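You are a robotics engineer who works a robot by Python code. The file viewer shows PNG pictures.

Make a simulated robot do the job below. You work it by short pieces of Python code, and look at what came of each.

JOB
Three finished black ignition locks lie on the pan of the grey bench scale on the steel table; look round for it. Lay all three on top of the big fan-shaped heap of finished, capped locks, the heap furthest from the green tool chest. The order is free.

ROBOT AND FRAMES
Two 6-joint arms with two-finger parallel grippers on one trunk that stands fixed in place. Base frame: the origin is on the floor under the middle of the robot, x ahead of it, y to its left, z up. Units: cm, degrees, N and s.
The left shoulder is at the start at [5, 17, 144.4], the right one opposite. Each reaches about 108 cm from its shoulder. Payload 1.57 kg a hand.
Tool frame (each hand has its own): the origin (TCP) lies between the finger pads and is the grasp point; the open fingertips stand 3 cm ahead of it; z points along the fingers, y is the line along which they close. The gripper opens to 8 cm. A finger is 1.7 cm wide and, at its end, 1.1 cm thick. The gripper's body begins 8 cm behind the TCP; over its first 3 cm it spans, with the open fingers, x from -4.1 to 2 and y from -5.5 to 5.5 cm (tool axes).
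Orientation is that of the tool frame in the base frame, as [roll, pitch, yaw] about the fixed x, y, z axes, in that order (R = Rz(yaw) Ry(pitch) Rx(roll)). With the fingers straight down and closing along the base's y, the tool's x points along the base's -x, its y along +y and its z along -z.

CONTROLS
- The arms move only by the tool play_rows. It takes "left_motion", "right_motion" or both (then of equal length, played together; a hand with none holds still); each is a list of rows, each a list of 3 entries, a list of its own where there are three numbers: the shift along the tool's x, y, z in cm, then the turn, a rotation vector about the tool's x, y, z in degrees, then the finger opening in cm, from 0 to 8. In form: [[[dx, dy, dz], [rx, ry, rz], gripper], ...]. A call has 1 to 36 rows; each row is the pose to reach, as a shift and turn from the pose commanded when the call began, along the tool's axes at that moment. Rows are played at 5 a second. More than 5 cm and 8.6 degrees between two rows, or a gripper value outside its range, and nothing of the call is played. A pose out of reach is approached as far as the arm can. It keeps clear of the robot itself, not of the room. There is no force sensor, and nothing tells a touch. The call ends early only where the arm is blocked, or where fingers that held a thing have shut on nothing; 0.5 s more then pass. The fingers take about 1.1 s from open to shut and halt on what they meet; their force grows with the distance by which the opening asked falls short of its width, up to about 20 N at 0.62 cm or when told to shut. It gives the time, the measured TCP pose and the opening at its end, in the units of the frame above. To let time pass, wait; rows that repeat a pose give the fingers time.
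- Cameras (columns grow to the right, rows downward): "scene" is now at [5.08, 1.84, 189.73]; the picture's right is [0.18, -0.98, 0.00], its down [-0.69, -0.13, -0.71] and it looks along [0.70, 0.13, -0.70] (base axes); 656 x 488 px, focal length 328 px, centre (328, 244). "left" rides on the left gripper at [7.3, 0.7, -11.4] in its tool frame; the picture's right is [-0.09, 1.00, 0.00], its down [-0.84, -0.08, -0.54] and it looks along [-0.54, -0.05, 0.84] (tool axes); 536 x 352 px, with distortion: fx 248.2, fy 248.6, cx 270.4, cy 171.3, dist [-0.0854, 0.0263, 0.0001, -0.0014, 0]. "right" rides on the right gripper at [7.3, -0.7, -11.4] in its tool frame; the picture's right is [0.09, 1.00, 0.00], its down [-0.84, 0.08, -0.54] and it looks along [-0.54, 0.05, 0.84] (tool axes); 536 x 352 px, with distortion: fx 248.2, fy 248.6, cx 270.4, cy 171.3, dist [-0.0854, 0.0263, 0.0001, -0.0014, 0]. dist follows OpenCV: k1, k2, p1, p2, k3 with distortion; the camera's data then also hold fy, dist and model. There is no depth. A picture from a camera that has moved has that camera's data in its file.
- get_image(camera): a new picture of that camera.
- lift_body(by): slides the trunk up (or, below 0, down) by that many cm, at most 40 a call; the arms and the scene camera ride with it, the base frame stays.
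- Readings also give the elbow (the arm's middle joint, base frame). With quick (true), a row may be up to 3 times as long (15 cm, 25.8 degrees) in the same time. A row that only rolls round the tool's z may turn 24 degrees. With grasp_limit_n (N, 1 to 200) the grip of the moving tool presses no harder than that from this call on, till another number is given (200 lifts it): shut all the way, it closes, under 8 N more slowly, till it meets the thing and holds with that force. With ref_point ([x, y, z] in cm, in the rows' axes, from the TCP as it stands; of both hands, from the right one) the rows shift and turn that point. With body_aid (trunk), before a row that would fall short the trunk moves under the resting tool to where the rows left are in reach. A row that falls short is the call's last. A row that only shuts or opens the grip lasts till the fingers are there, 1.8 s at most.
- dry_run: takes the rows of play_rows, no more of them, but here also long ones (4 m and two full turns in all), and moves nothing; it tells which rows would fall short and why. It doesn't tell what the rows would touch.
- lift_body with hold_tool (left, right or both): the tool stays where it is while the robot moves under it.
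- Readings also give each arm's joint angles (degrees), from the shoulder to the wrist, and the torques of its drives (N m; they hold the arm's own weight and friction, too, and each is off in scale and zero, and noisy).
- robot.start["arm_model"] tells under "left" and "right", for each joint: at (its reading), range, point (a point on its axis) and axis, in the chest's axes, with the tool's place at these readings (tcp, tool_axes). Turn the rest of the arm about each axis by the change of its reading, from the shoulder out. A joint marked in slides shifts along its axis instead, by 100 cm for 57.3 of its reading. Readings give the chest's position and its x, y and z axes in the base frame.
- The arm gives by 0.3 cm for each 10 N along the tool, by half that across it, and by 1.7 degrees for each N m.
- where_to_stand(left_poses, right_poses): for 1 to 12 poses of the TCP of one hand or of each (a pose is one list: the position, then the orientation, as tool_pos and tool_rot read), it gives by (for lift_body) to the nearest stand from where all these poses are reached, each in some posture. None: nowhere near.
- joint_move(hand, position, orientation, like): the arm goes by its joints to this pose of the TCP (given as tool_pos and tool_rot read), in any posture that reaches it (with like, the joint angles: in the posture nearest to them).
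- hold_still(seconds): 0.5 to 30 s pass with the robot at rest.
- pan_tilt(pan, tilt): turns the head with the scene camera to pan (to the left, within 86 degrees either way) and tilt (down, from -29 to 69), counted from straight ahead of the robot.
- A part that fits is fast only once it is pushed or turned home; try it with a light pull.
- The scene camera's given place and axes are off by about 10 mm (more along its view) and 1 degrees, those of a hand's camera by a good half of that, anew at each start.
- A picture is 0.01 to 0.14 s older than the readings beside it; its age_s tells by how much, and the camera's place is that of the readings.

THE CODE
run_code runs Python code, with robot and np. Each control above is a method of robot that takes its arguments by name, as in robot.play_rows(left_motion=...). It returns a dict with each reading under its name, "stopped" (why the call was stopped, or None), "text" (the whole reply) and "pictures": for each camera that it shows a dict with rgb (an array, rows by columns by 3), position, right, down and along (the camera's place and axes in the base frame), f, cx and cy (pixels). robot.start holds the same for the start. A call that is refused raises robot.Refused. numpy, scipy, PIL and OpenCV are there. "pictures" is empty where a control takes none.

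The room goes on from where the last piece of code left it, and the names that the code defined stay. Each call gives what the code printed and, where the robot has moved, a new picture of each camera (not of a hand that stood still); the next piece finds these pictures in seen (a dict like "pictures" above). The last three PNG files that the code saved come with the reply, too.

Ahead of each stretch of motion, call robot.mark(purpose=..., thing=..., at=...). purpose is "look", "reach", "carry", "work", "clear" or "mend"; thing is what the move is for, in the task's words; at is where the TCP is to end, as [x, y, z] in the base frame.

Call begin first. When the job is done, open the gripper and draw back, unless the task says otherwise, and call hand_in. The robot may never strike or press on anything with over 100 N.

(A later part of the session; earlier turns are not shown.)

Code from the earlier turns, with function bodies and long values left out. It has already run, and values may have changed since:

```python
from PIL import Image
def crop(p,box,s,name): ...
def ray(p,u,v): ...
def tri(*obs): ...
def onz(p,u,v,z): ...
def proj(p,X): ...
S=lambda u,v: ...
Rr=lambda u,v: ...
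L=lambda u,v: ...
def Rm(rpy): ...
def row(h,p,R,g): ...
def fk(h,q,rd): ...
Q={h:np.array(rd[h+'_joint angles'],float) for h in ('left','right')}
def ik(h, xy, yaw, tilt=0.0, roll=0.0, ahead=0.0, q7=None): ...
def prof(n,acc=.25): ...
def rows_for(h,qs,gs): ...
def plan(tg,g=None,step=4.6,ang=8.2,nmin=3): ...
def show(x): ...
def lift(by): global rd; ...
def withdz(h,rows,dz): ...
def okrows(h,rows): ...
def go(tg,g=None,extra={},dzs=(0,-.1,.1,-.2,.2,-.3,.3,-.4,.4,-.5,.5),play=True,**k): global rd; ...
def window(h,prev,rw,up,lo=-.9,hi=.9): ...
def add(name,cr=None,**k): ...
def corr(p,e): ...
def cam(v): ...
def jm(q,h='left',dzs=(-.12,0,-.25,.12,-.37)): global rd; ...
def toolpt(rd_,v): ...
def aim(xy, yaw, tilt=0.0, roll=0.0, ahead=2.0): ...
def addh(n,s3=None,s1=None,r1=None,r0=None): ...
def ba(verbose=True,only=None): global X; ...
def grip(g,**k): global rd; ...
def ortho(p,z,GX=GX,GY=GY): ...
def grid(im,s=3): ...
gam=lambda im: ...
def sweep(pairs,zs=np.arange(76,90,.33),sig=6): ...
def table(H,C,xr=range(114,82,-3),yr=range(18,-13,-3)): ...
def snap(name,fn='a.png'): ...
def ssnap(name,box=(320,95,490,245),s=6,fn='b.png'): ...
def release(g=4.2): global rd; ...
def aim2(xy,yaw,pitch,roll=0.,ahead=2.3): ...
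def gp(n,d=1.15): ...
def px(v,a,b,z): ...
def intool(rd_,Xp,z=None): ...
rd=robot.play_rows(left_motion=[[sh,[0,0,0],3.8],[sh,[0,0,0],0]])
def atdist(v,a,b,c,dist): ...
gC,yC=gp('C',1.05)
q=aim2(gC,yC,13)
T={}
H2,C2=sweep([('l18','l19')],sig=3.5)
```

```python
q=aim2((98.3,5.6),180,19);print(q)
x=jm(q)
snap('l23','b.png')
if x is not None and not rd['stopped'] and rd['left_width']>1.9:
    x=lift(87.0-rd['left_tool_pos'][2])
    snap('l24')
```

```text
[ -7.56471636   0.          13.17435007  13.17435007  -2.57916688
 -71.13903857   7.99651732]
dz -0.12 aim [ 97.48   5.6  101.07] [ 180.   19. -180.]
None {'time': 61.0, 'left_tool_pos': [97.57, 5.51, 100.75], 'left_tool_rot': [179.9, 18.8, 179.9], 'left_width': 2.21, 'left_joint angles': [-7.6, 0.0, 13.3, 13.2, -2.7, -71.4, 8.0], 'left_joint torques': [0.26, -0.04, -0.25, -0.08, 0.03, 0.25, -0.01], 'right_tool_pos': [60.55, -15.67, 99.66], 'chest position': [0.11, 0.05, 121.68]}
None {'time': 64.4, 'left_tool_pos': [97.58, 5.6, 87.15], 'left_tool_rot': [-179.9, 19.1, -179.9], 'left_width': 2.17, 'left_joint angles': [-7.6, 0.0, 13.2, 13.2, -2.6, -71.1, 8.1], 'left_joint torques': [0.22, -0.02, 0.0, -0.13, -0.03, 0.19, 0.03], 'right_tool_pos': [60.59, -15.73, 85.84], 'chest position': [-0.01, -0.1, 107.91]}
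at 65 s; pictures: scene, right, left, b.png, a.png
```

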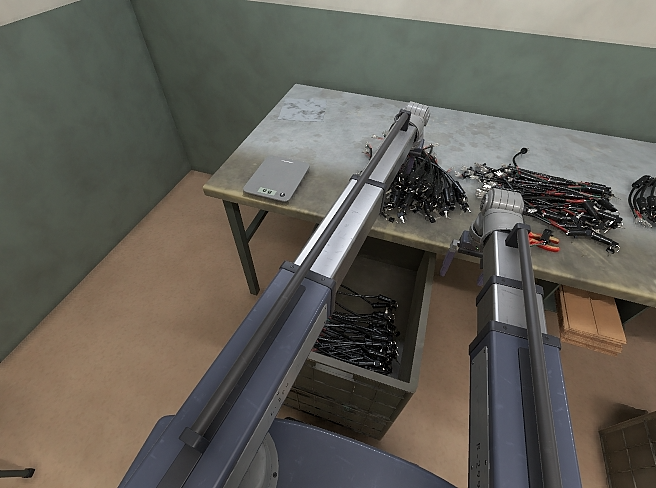

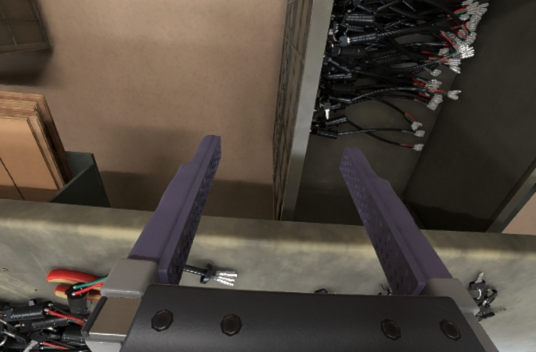

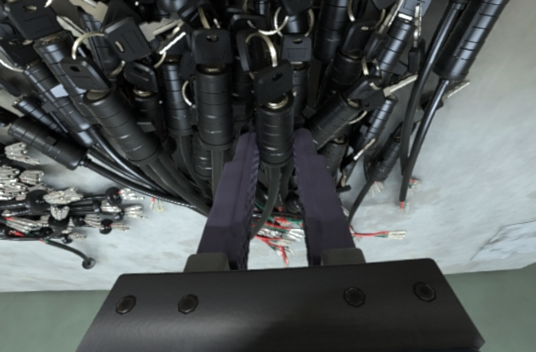

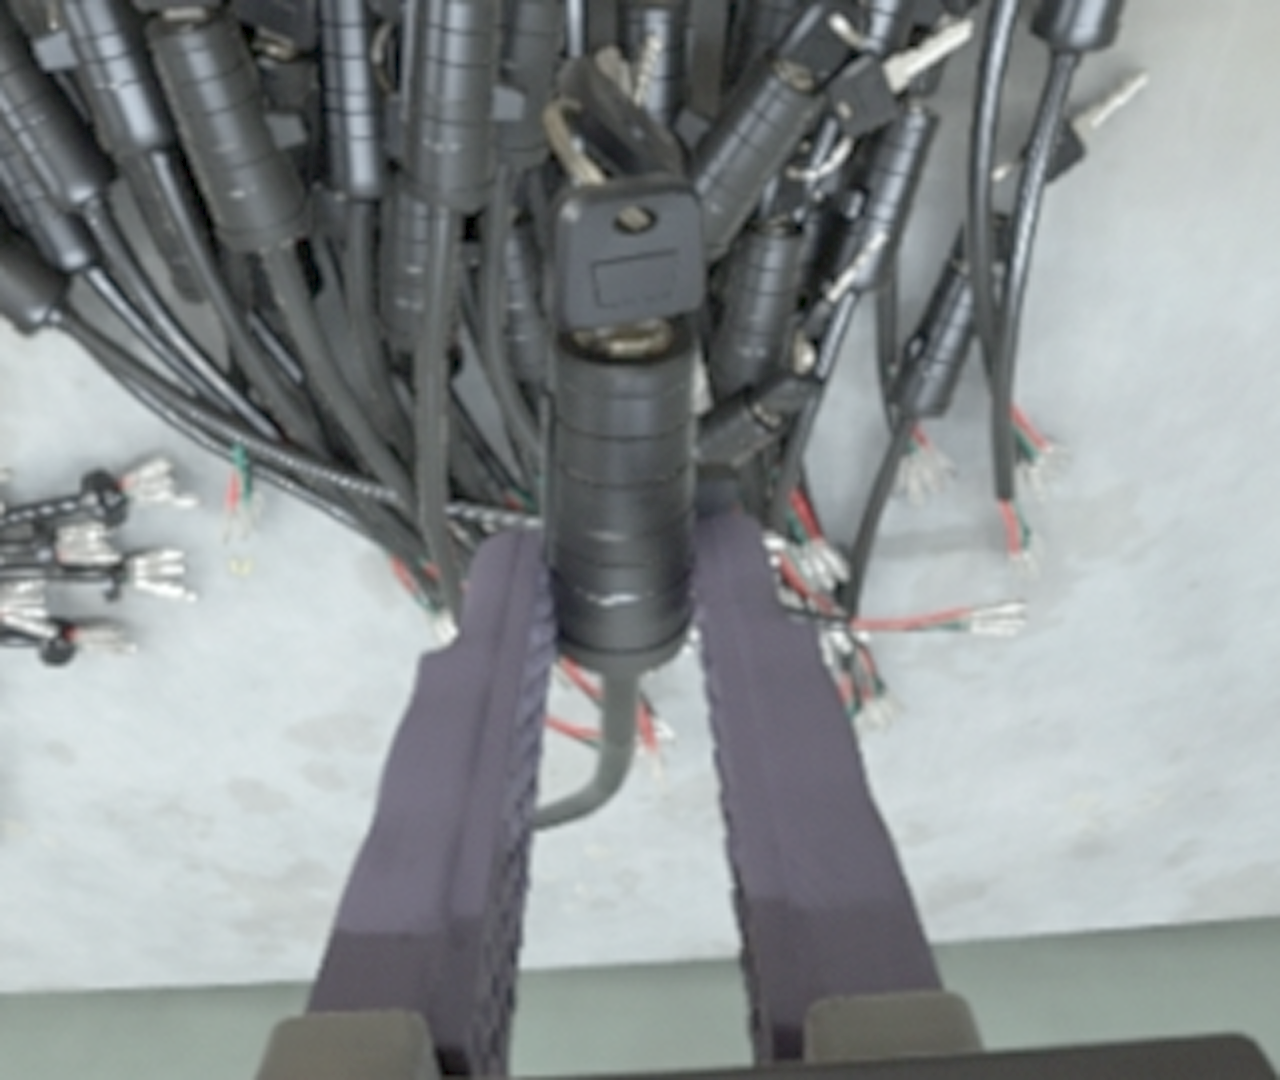

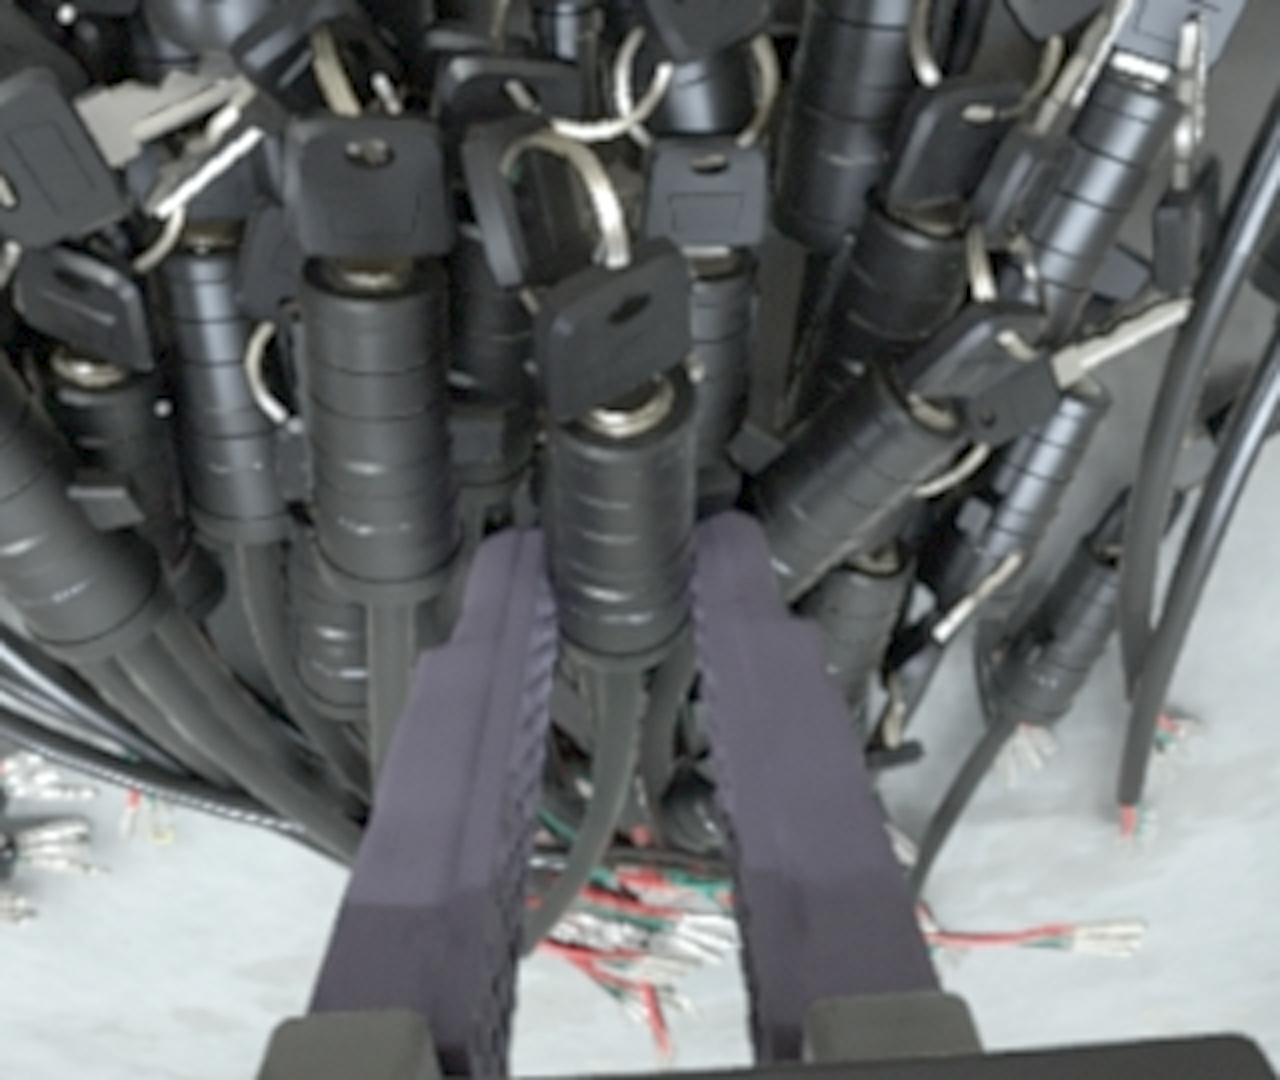

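```python
Q['left']=np.array(rd['left_joint angles'],float)
q=Q['left']+np.array([.15,0,.22,.22,-.3,3.0,-.1]);print(fk('left',Q['left'],rd)[0],fk('left',q,rd)[0])
robot.mark(purpose='carry',thing='third ignition lock to the fan-shaped heap',at=[99.4,5.6,87.4])
x=go({'left':q},nmin=4)
snap('l25')
```

```text
[97.48176119  5.41907235 87.12100059] [99.35482547  5.50915976 87.52603384]
dz 0 rows 4
None {'time': 66.9, 'left_tool_pos': [99.33, 5.64, 87.46], 'left_tool_rot': [179.9, 21.9, -179.9], 'left_width': 2.17, 'left_joint angles': [-7.5, 0.0, 13.4, 13.4, -3.1, -68.2, 8.2], 'left_joint torques': [0.12, -0.04, -0.02, 0.01, -0.03, 0.29, 0.0], 'right_tool_pos': [60.6, -15.73, 85.84], 'chest position': [0.0, -0.11, 107.91]}
at 68 s; pictures: scene, left, a.png
```

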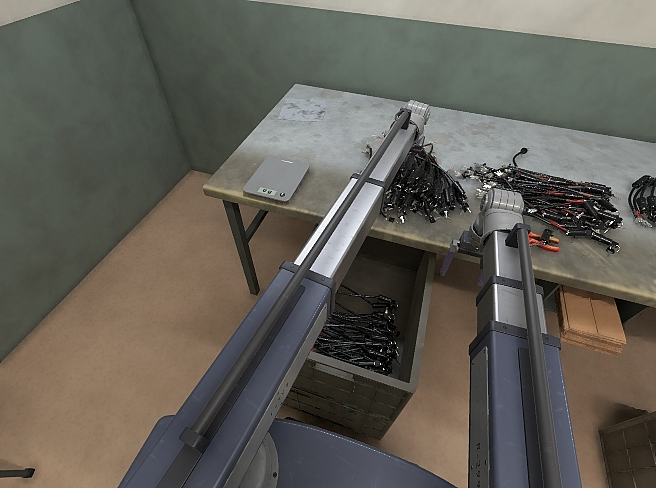

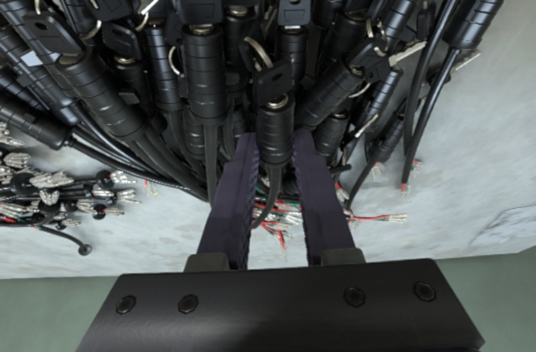

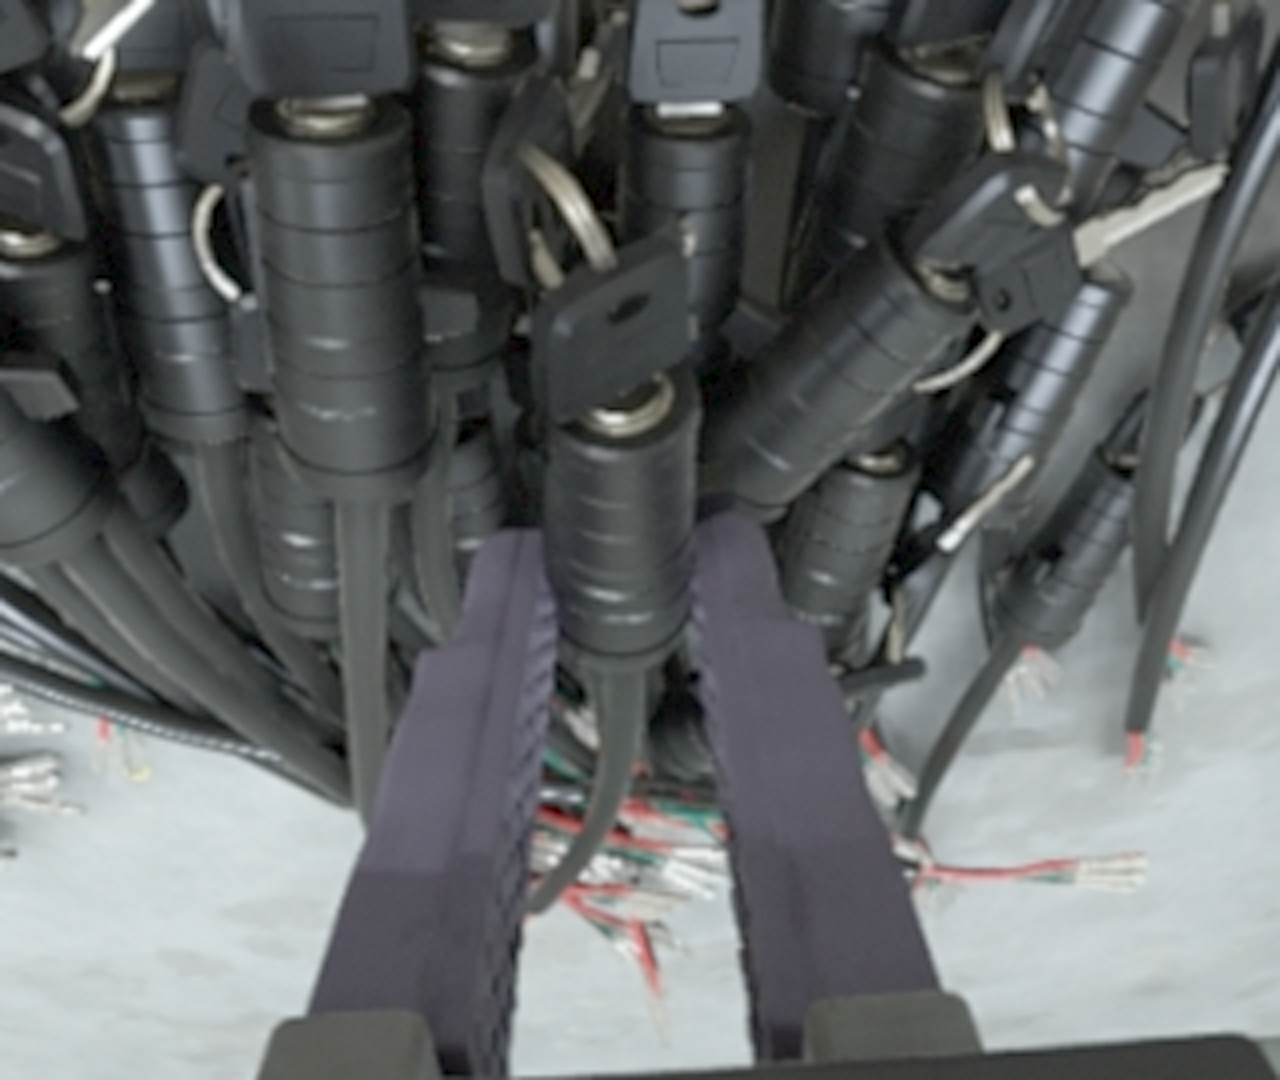

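```python
x=lift(-.7)
robot.mark(purpose='clear',thing='third ignition lock',at=[99.3,5.6,100])
release(4.0)
snap('l26')
```

```text
None {'time': 69.1, 'left_tool_pos': [99.25, 5.59, 86.7], 'left_tool_rot': [179.9, 21.9, -179.9], 'left_width': 2.17, 'left_joint angles': [-7.5, 0.0, 13.4, 13.3, -3.1, -68.2, 8.2], 'left_joint torques': [0.2, -0.06, 0.11, 0.04, -0.01, 0.23, -0.03], 'right_tool_pos': [60.56, -15.69, 85.22], 'chest position': [0.09, 0.02, 107.26]}
None {'time': 71.5, 'left_tool_pos': [99.25, 5.64, 86.71], 'left_tool_rot': [179.9, 21.9, -179.9], 'left_width': 4.03, 'left_joint angles': [-7.5, 0.0, 13.4, 13.3, -3.1, -68.2, 8.2], 'left_joint torques': [-0.28, -0.06, 0.16, -0.08, -0.07, 0.29, 0.04], 'right_tool_pos': [60.56, -15.69, 85.23], 'chest position': [0.09, 0.02, 107.26]}
at 71 s; pictures: scene, right, left, a.png
```

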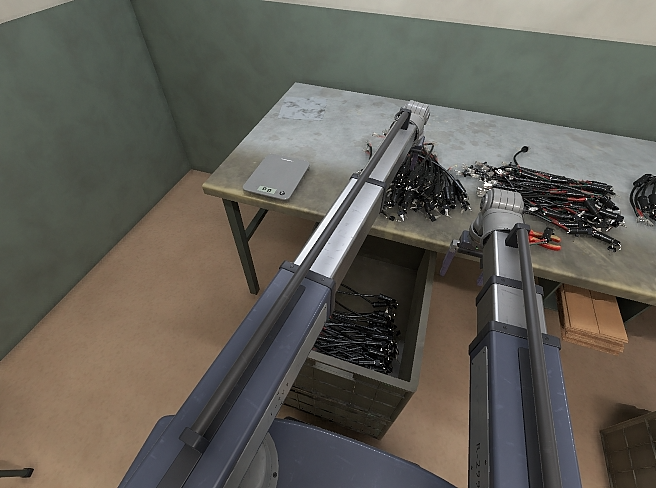

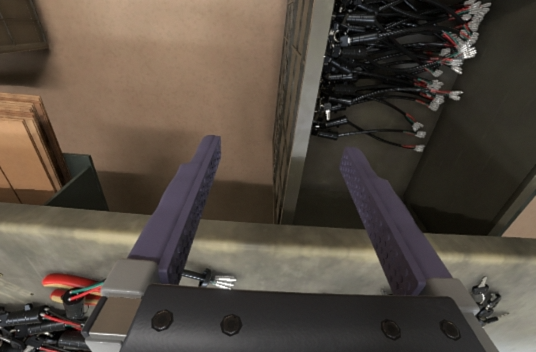

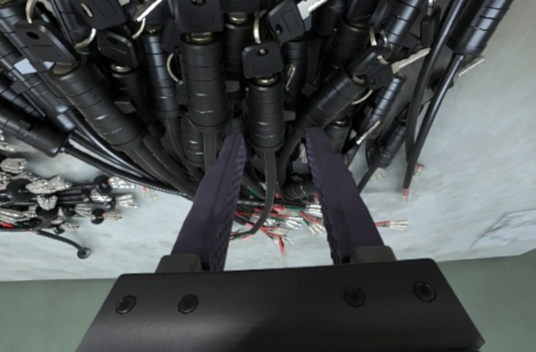

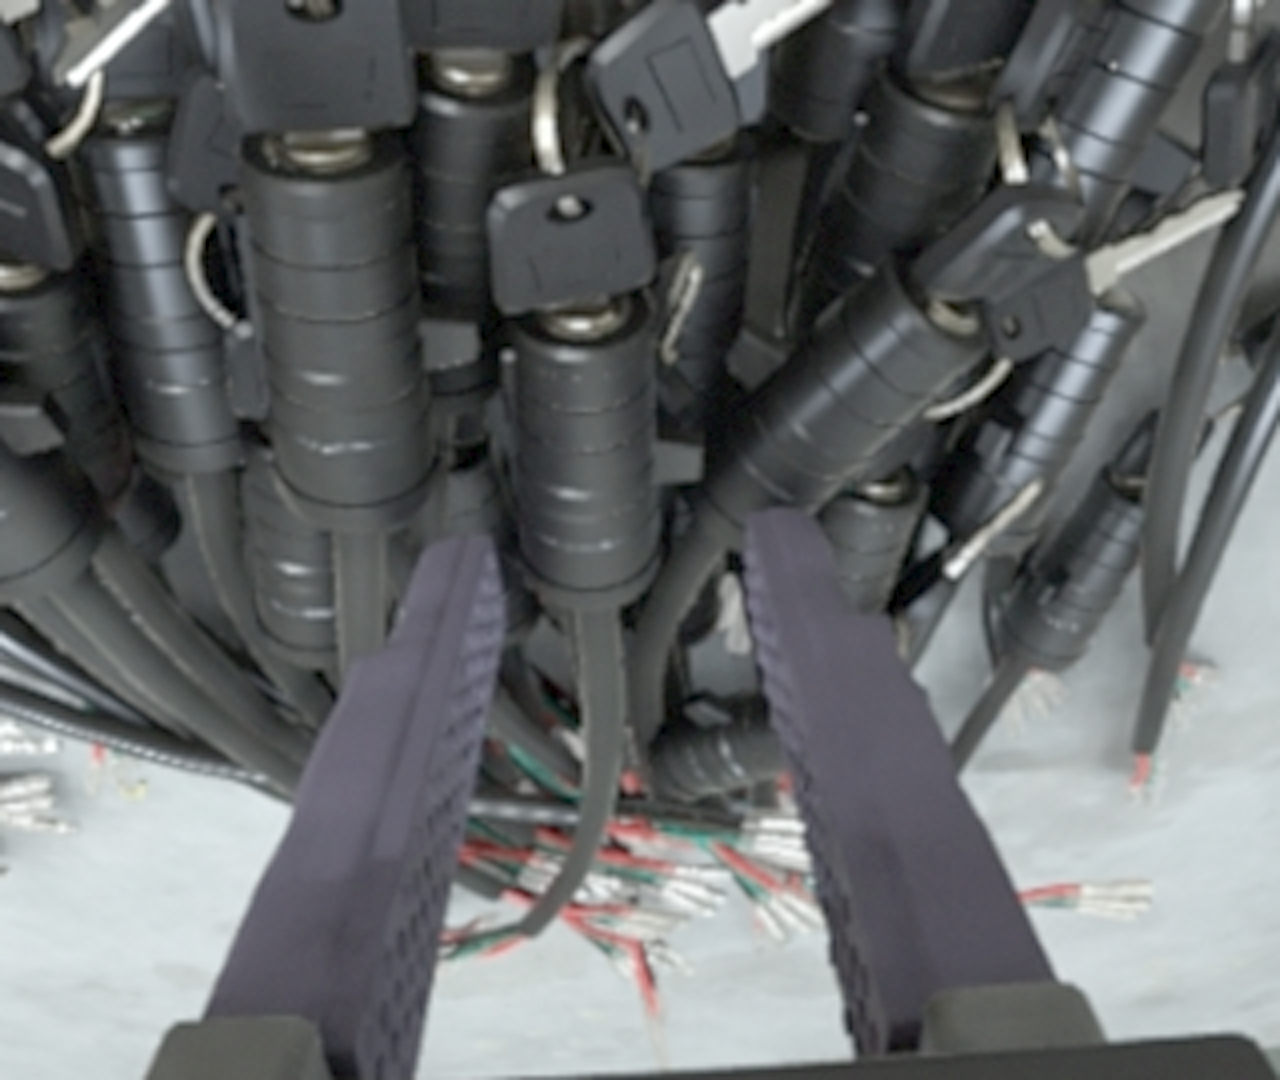

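```python
robot.mark(purpose='clear',thing='third ignition lock',at=[76,18,102])
x=lift(16)
snap('l27','c.png')
Q['left']=np.array(rd['left_joint angles'],float)
q=aim2((76,18),172,10);print(q)
kw=plan({'left':q},{'left':8.});p0,R0=fk('left',Q['left'],rd);up=R0.inv().apply([0,0,1.])
ok=[dz for dz in np.arange(-.5,.51,.1) if okrows('left',withdz('left',kw['left_motion'],dz))];print(np.round(ok,2))
if ok: x=go({'left':q},{'left':8.},dzs=(float(np.mean(ok)),))
snap('l28');ssnap('s28',(330,140,480,275),7,'b.png')
```

```text
None {'time': 73.9, 'left_tool_pos': [99.24, 5.68, 102.77], 'left_tool_rot': [179.9, 21.8, -179.9], 'left_width': 4.03, 'left_joint angles': [-7.5, 0.0, 13.4, 13.4, -3.1, -68.3, 8.1], 'left_joint torques': [-0.46, -0.04, -0.22, -0.12, -0.05, 0.2, 0.03], 'right_tool_pos': [60.39, -15.6, 101.22], 'chest position': [0.03, -0.08, 123.2]}
[  1.52416298   0.           7.66149535   7.66149535   1.7268752
 -80.08716411  -9.66975761]
[-0.3 -0.2 -0.1 -0.   0.1]
dz -0.10000000000000009 rows 8
None {'time': 75.9, 'left_tool_pos': [75.62, 18.48, 101.71], 'left_tool_rot': [-179.9, 10.5, 172.0], 'left_width': 7.79, 'left_joint angles': [1.8, 0.0, 7.7, 7.6, 1.8, -79.7, -9.9], 'left_joint torques': [0.17, -0.05, 0.47, 0.56, -0.05, 0.08, 0.04], 'right_tool_pos': [60.36, -15.58, 101.26], 'chest position': [-0.01, -0.05, 123.21]}
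at 76 s; pictures: scene, right, left, c.png, a.png, b.png
```

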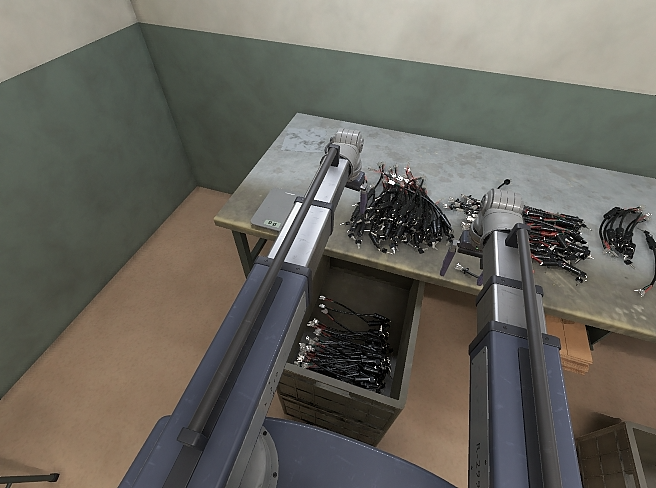

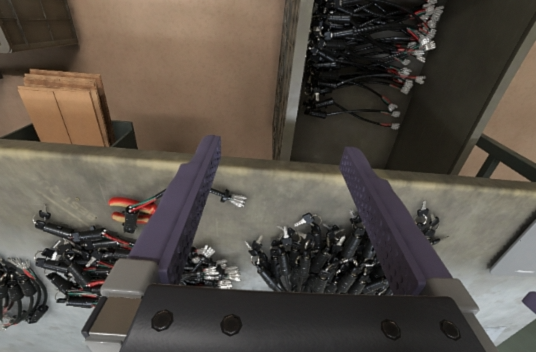

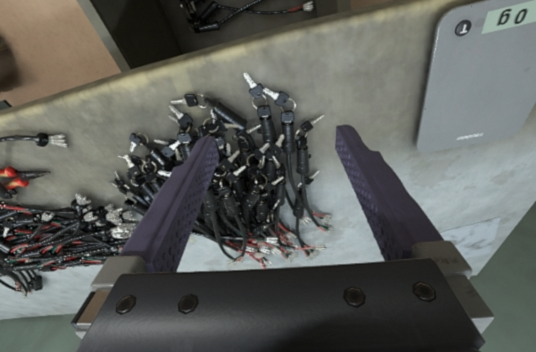

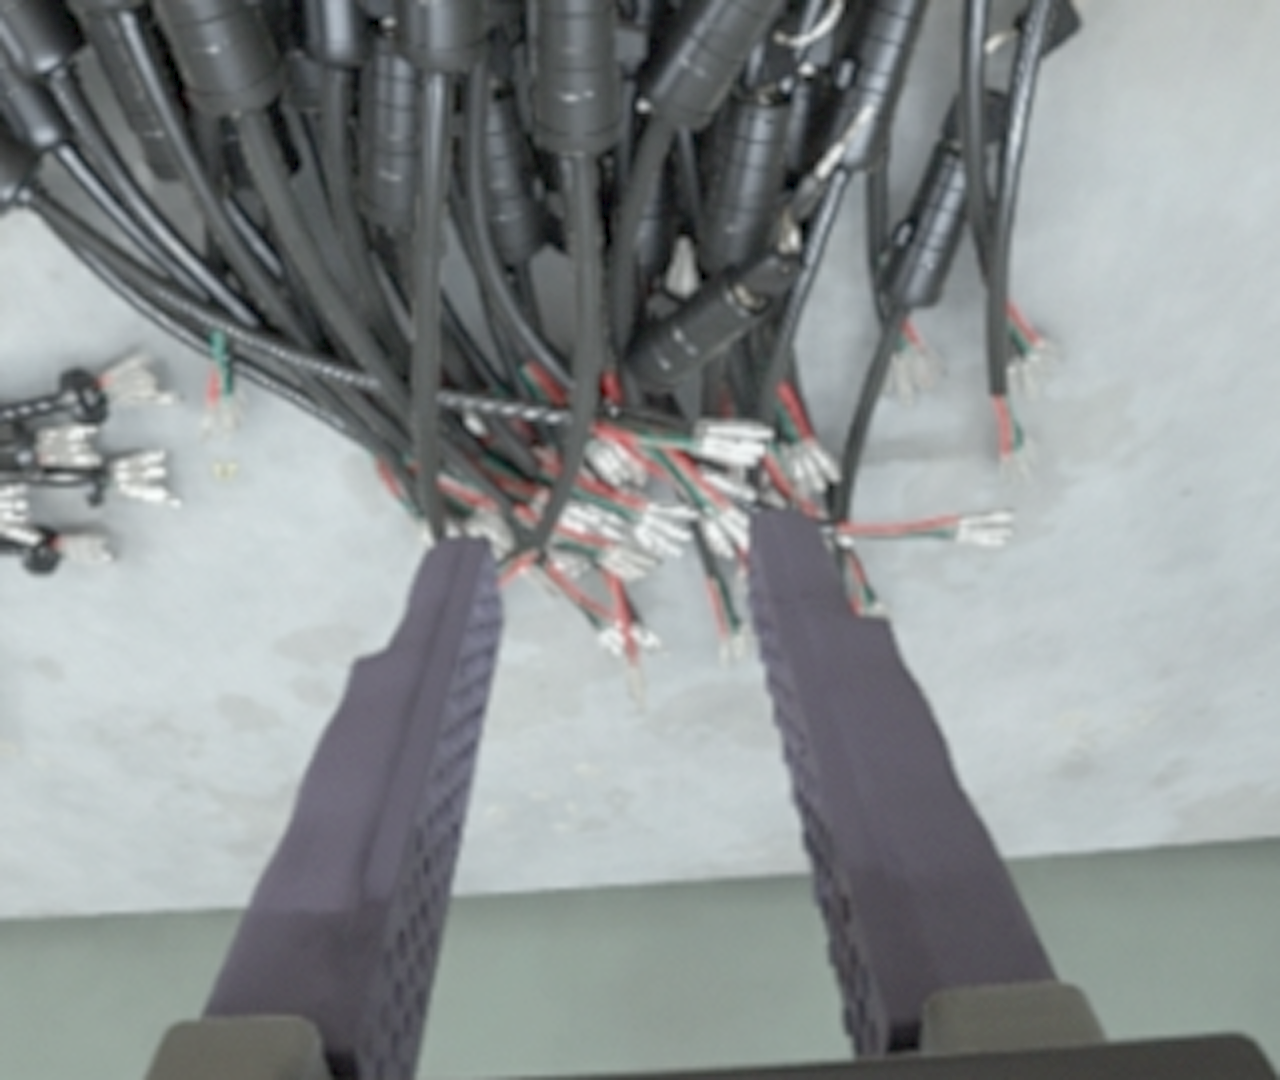

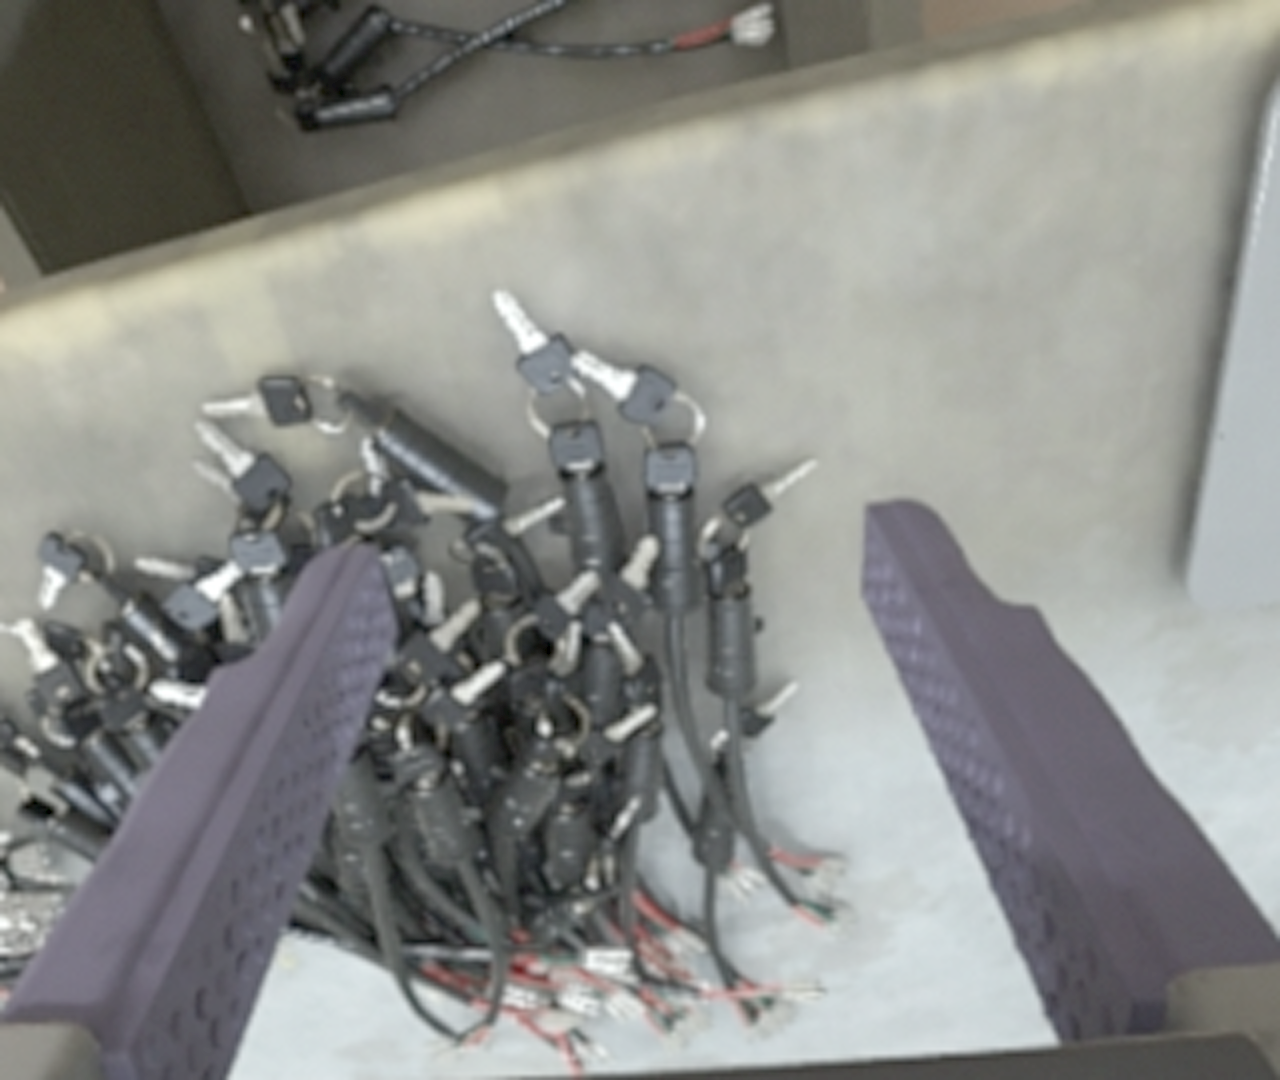

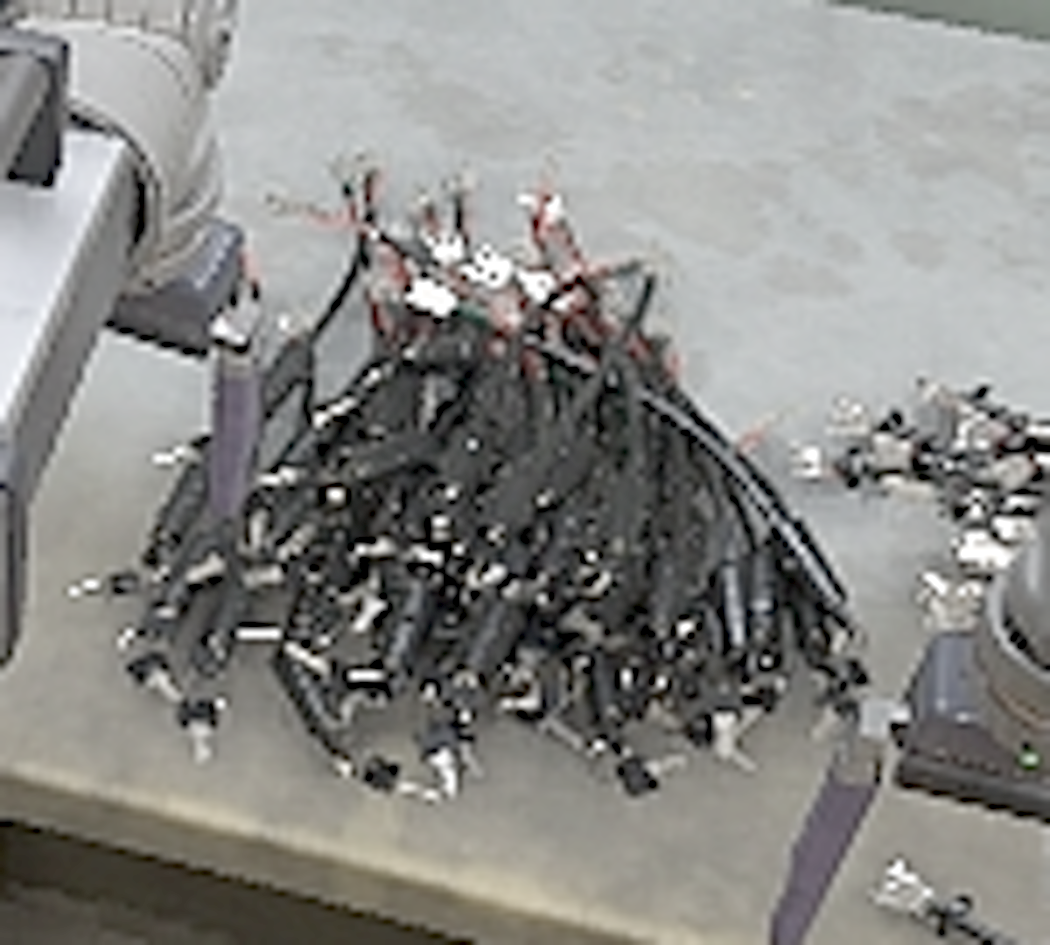

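Request:
hand_in()

```text
Handed in.
```

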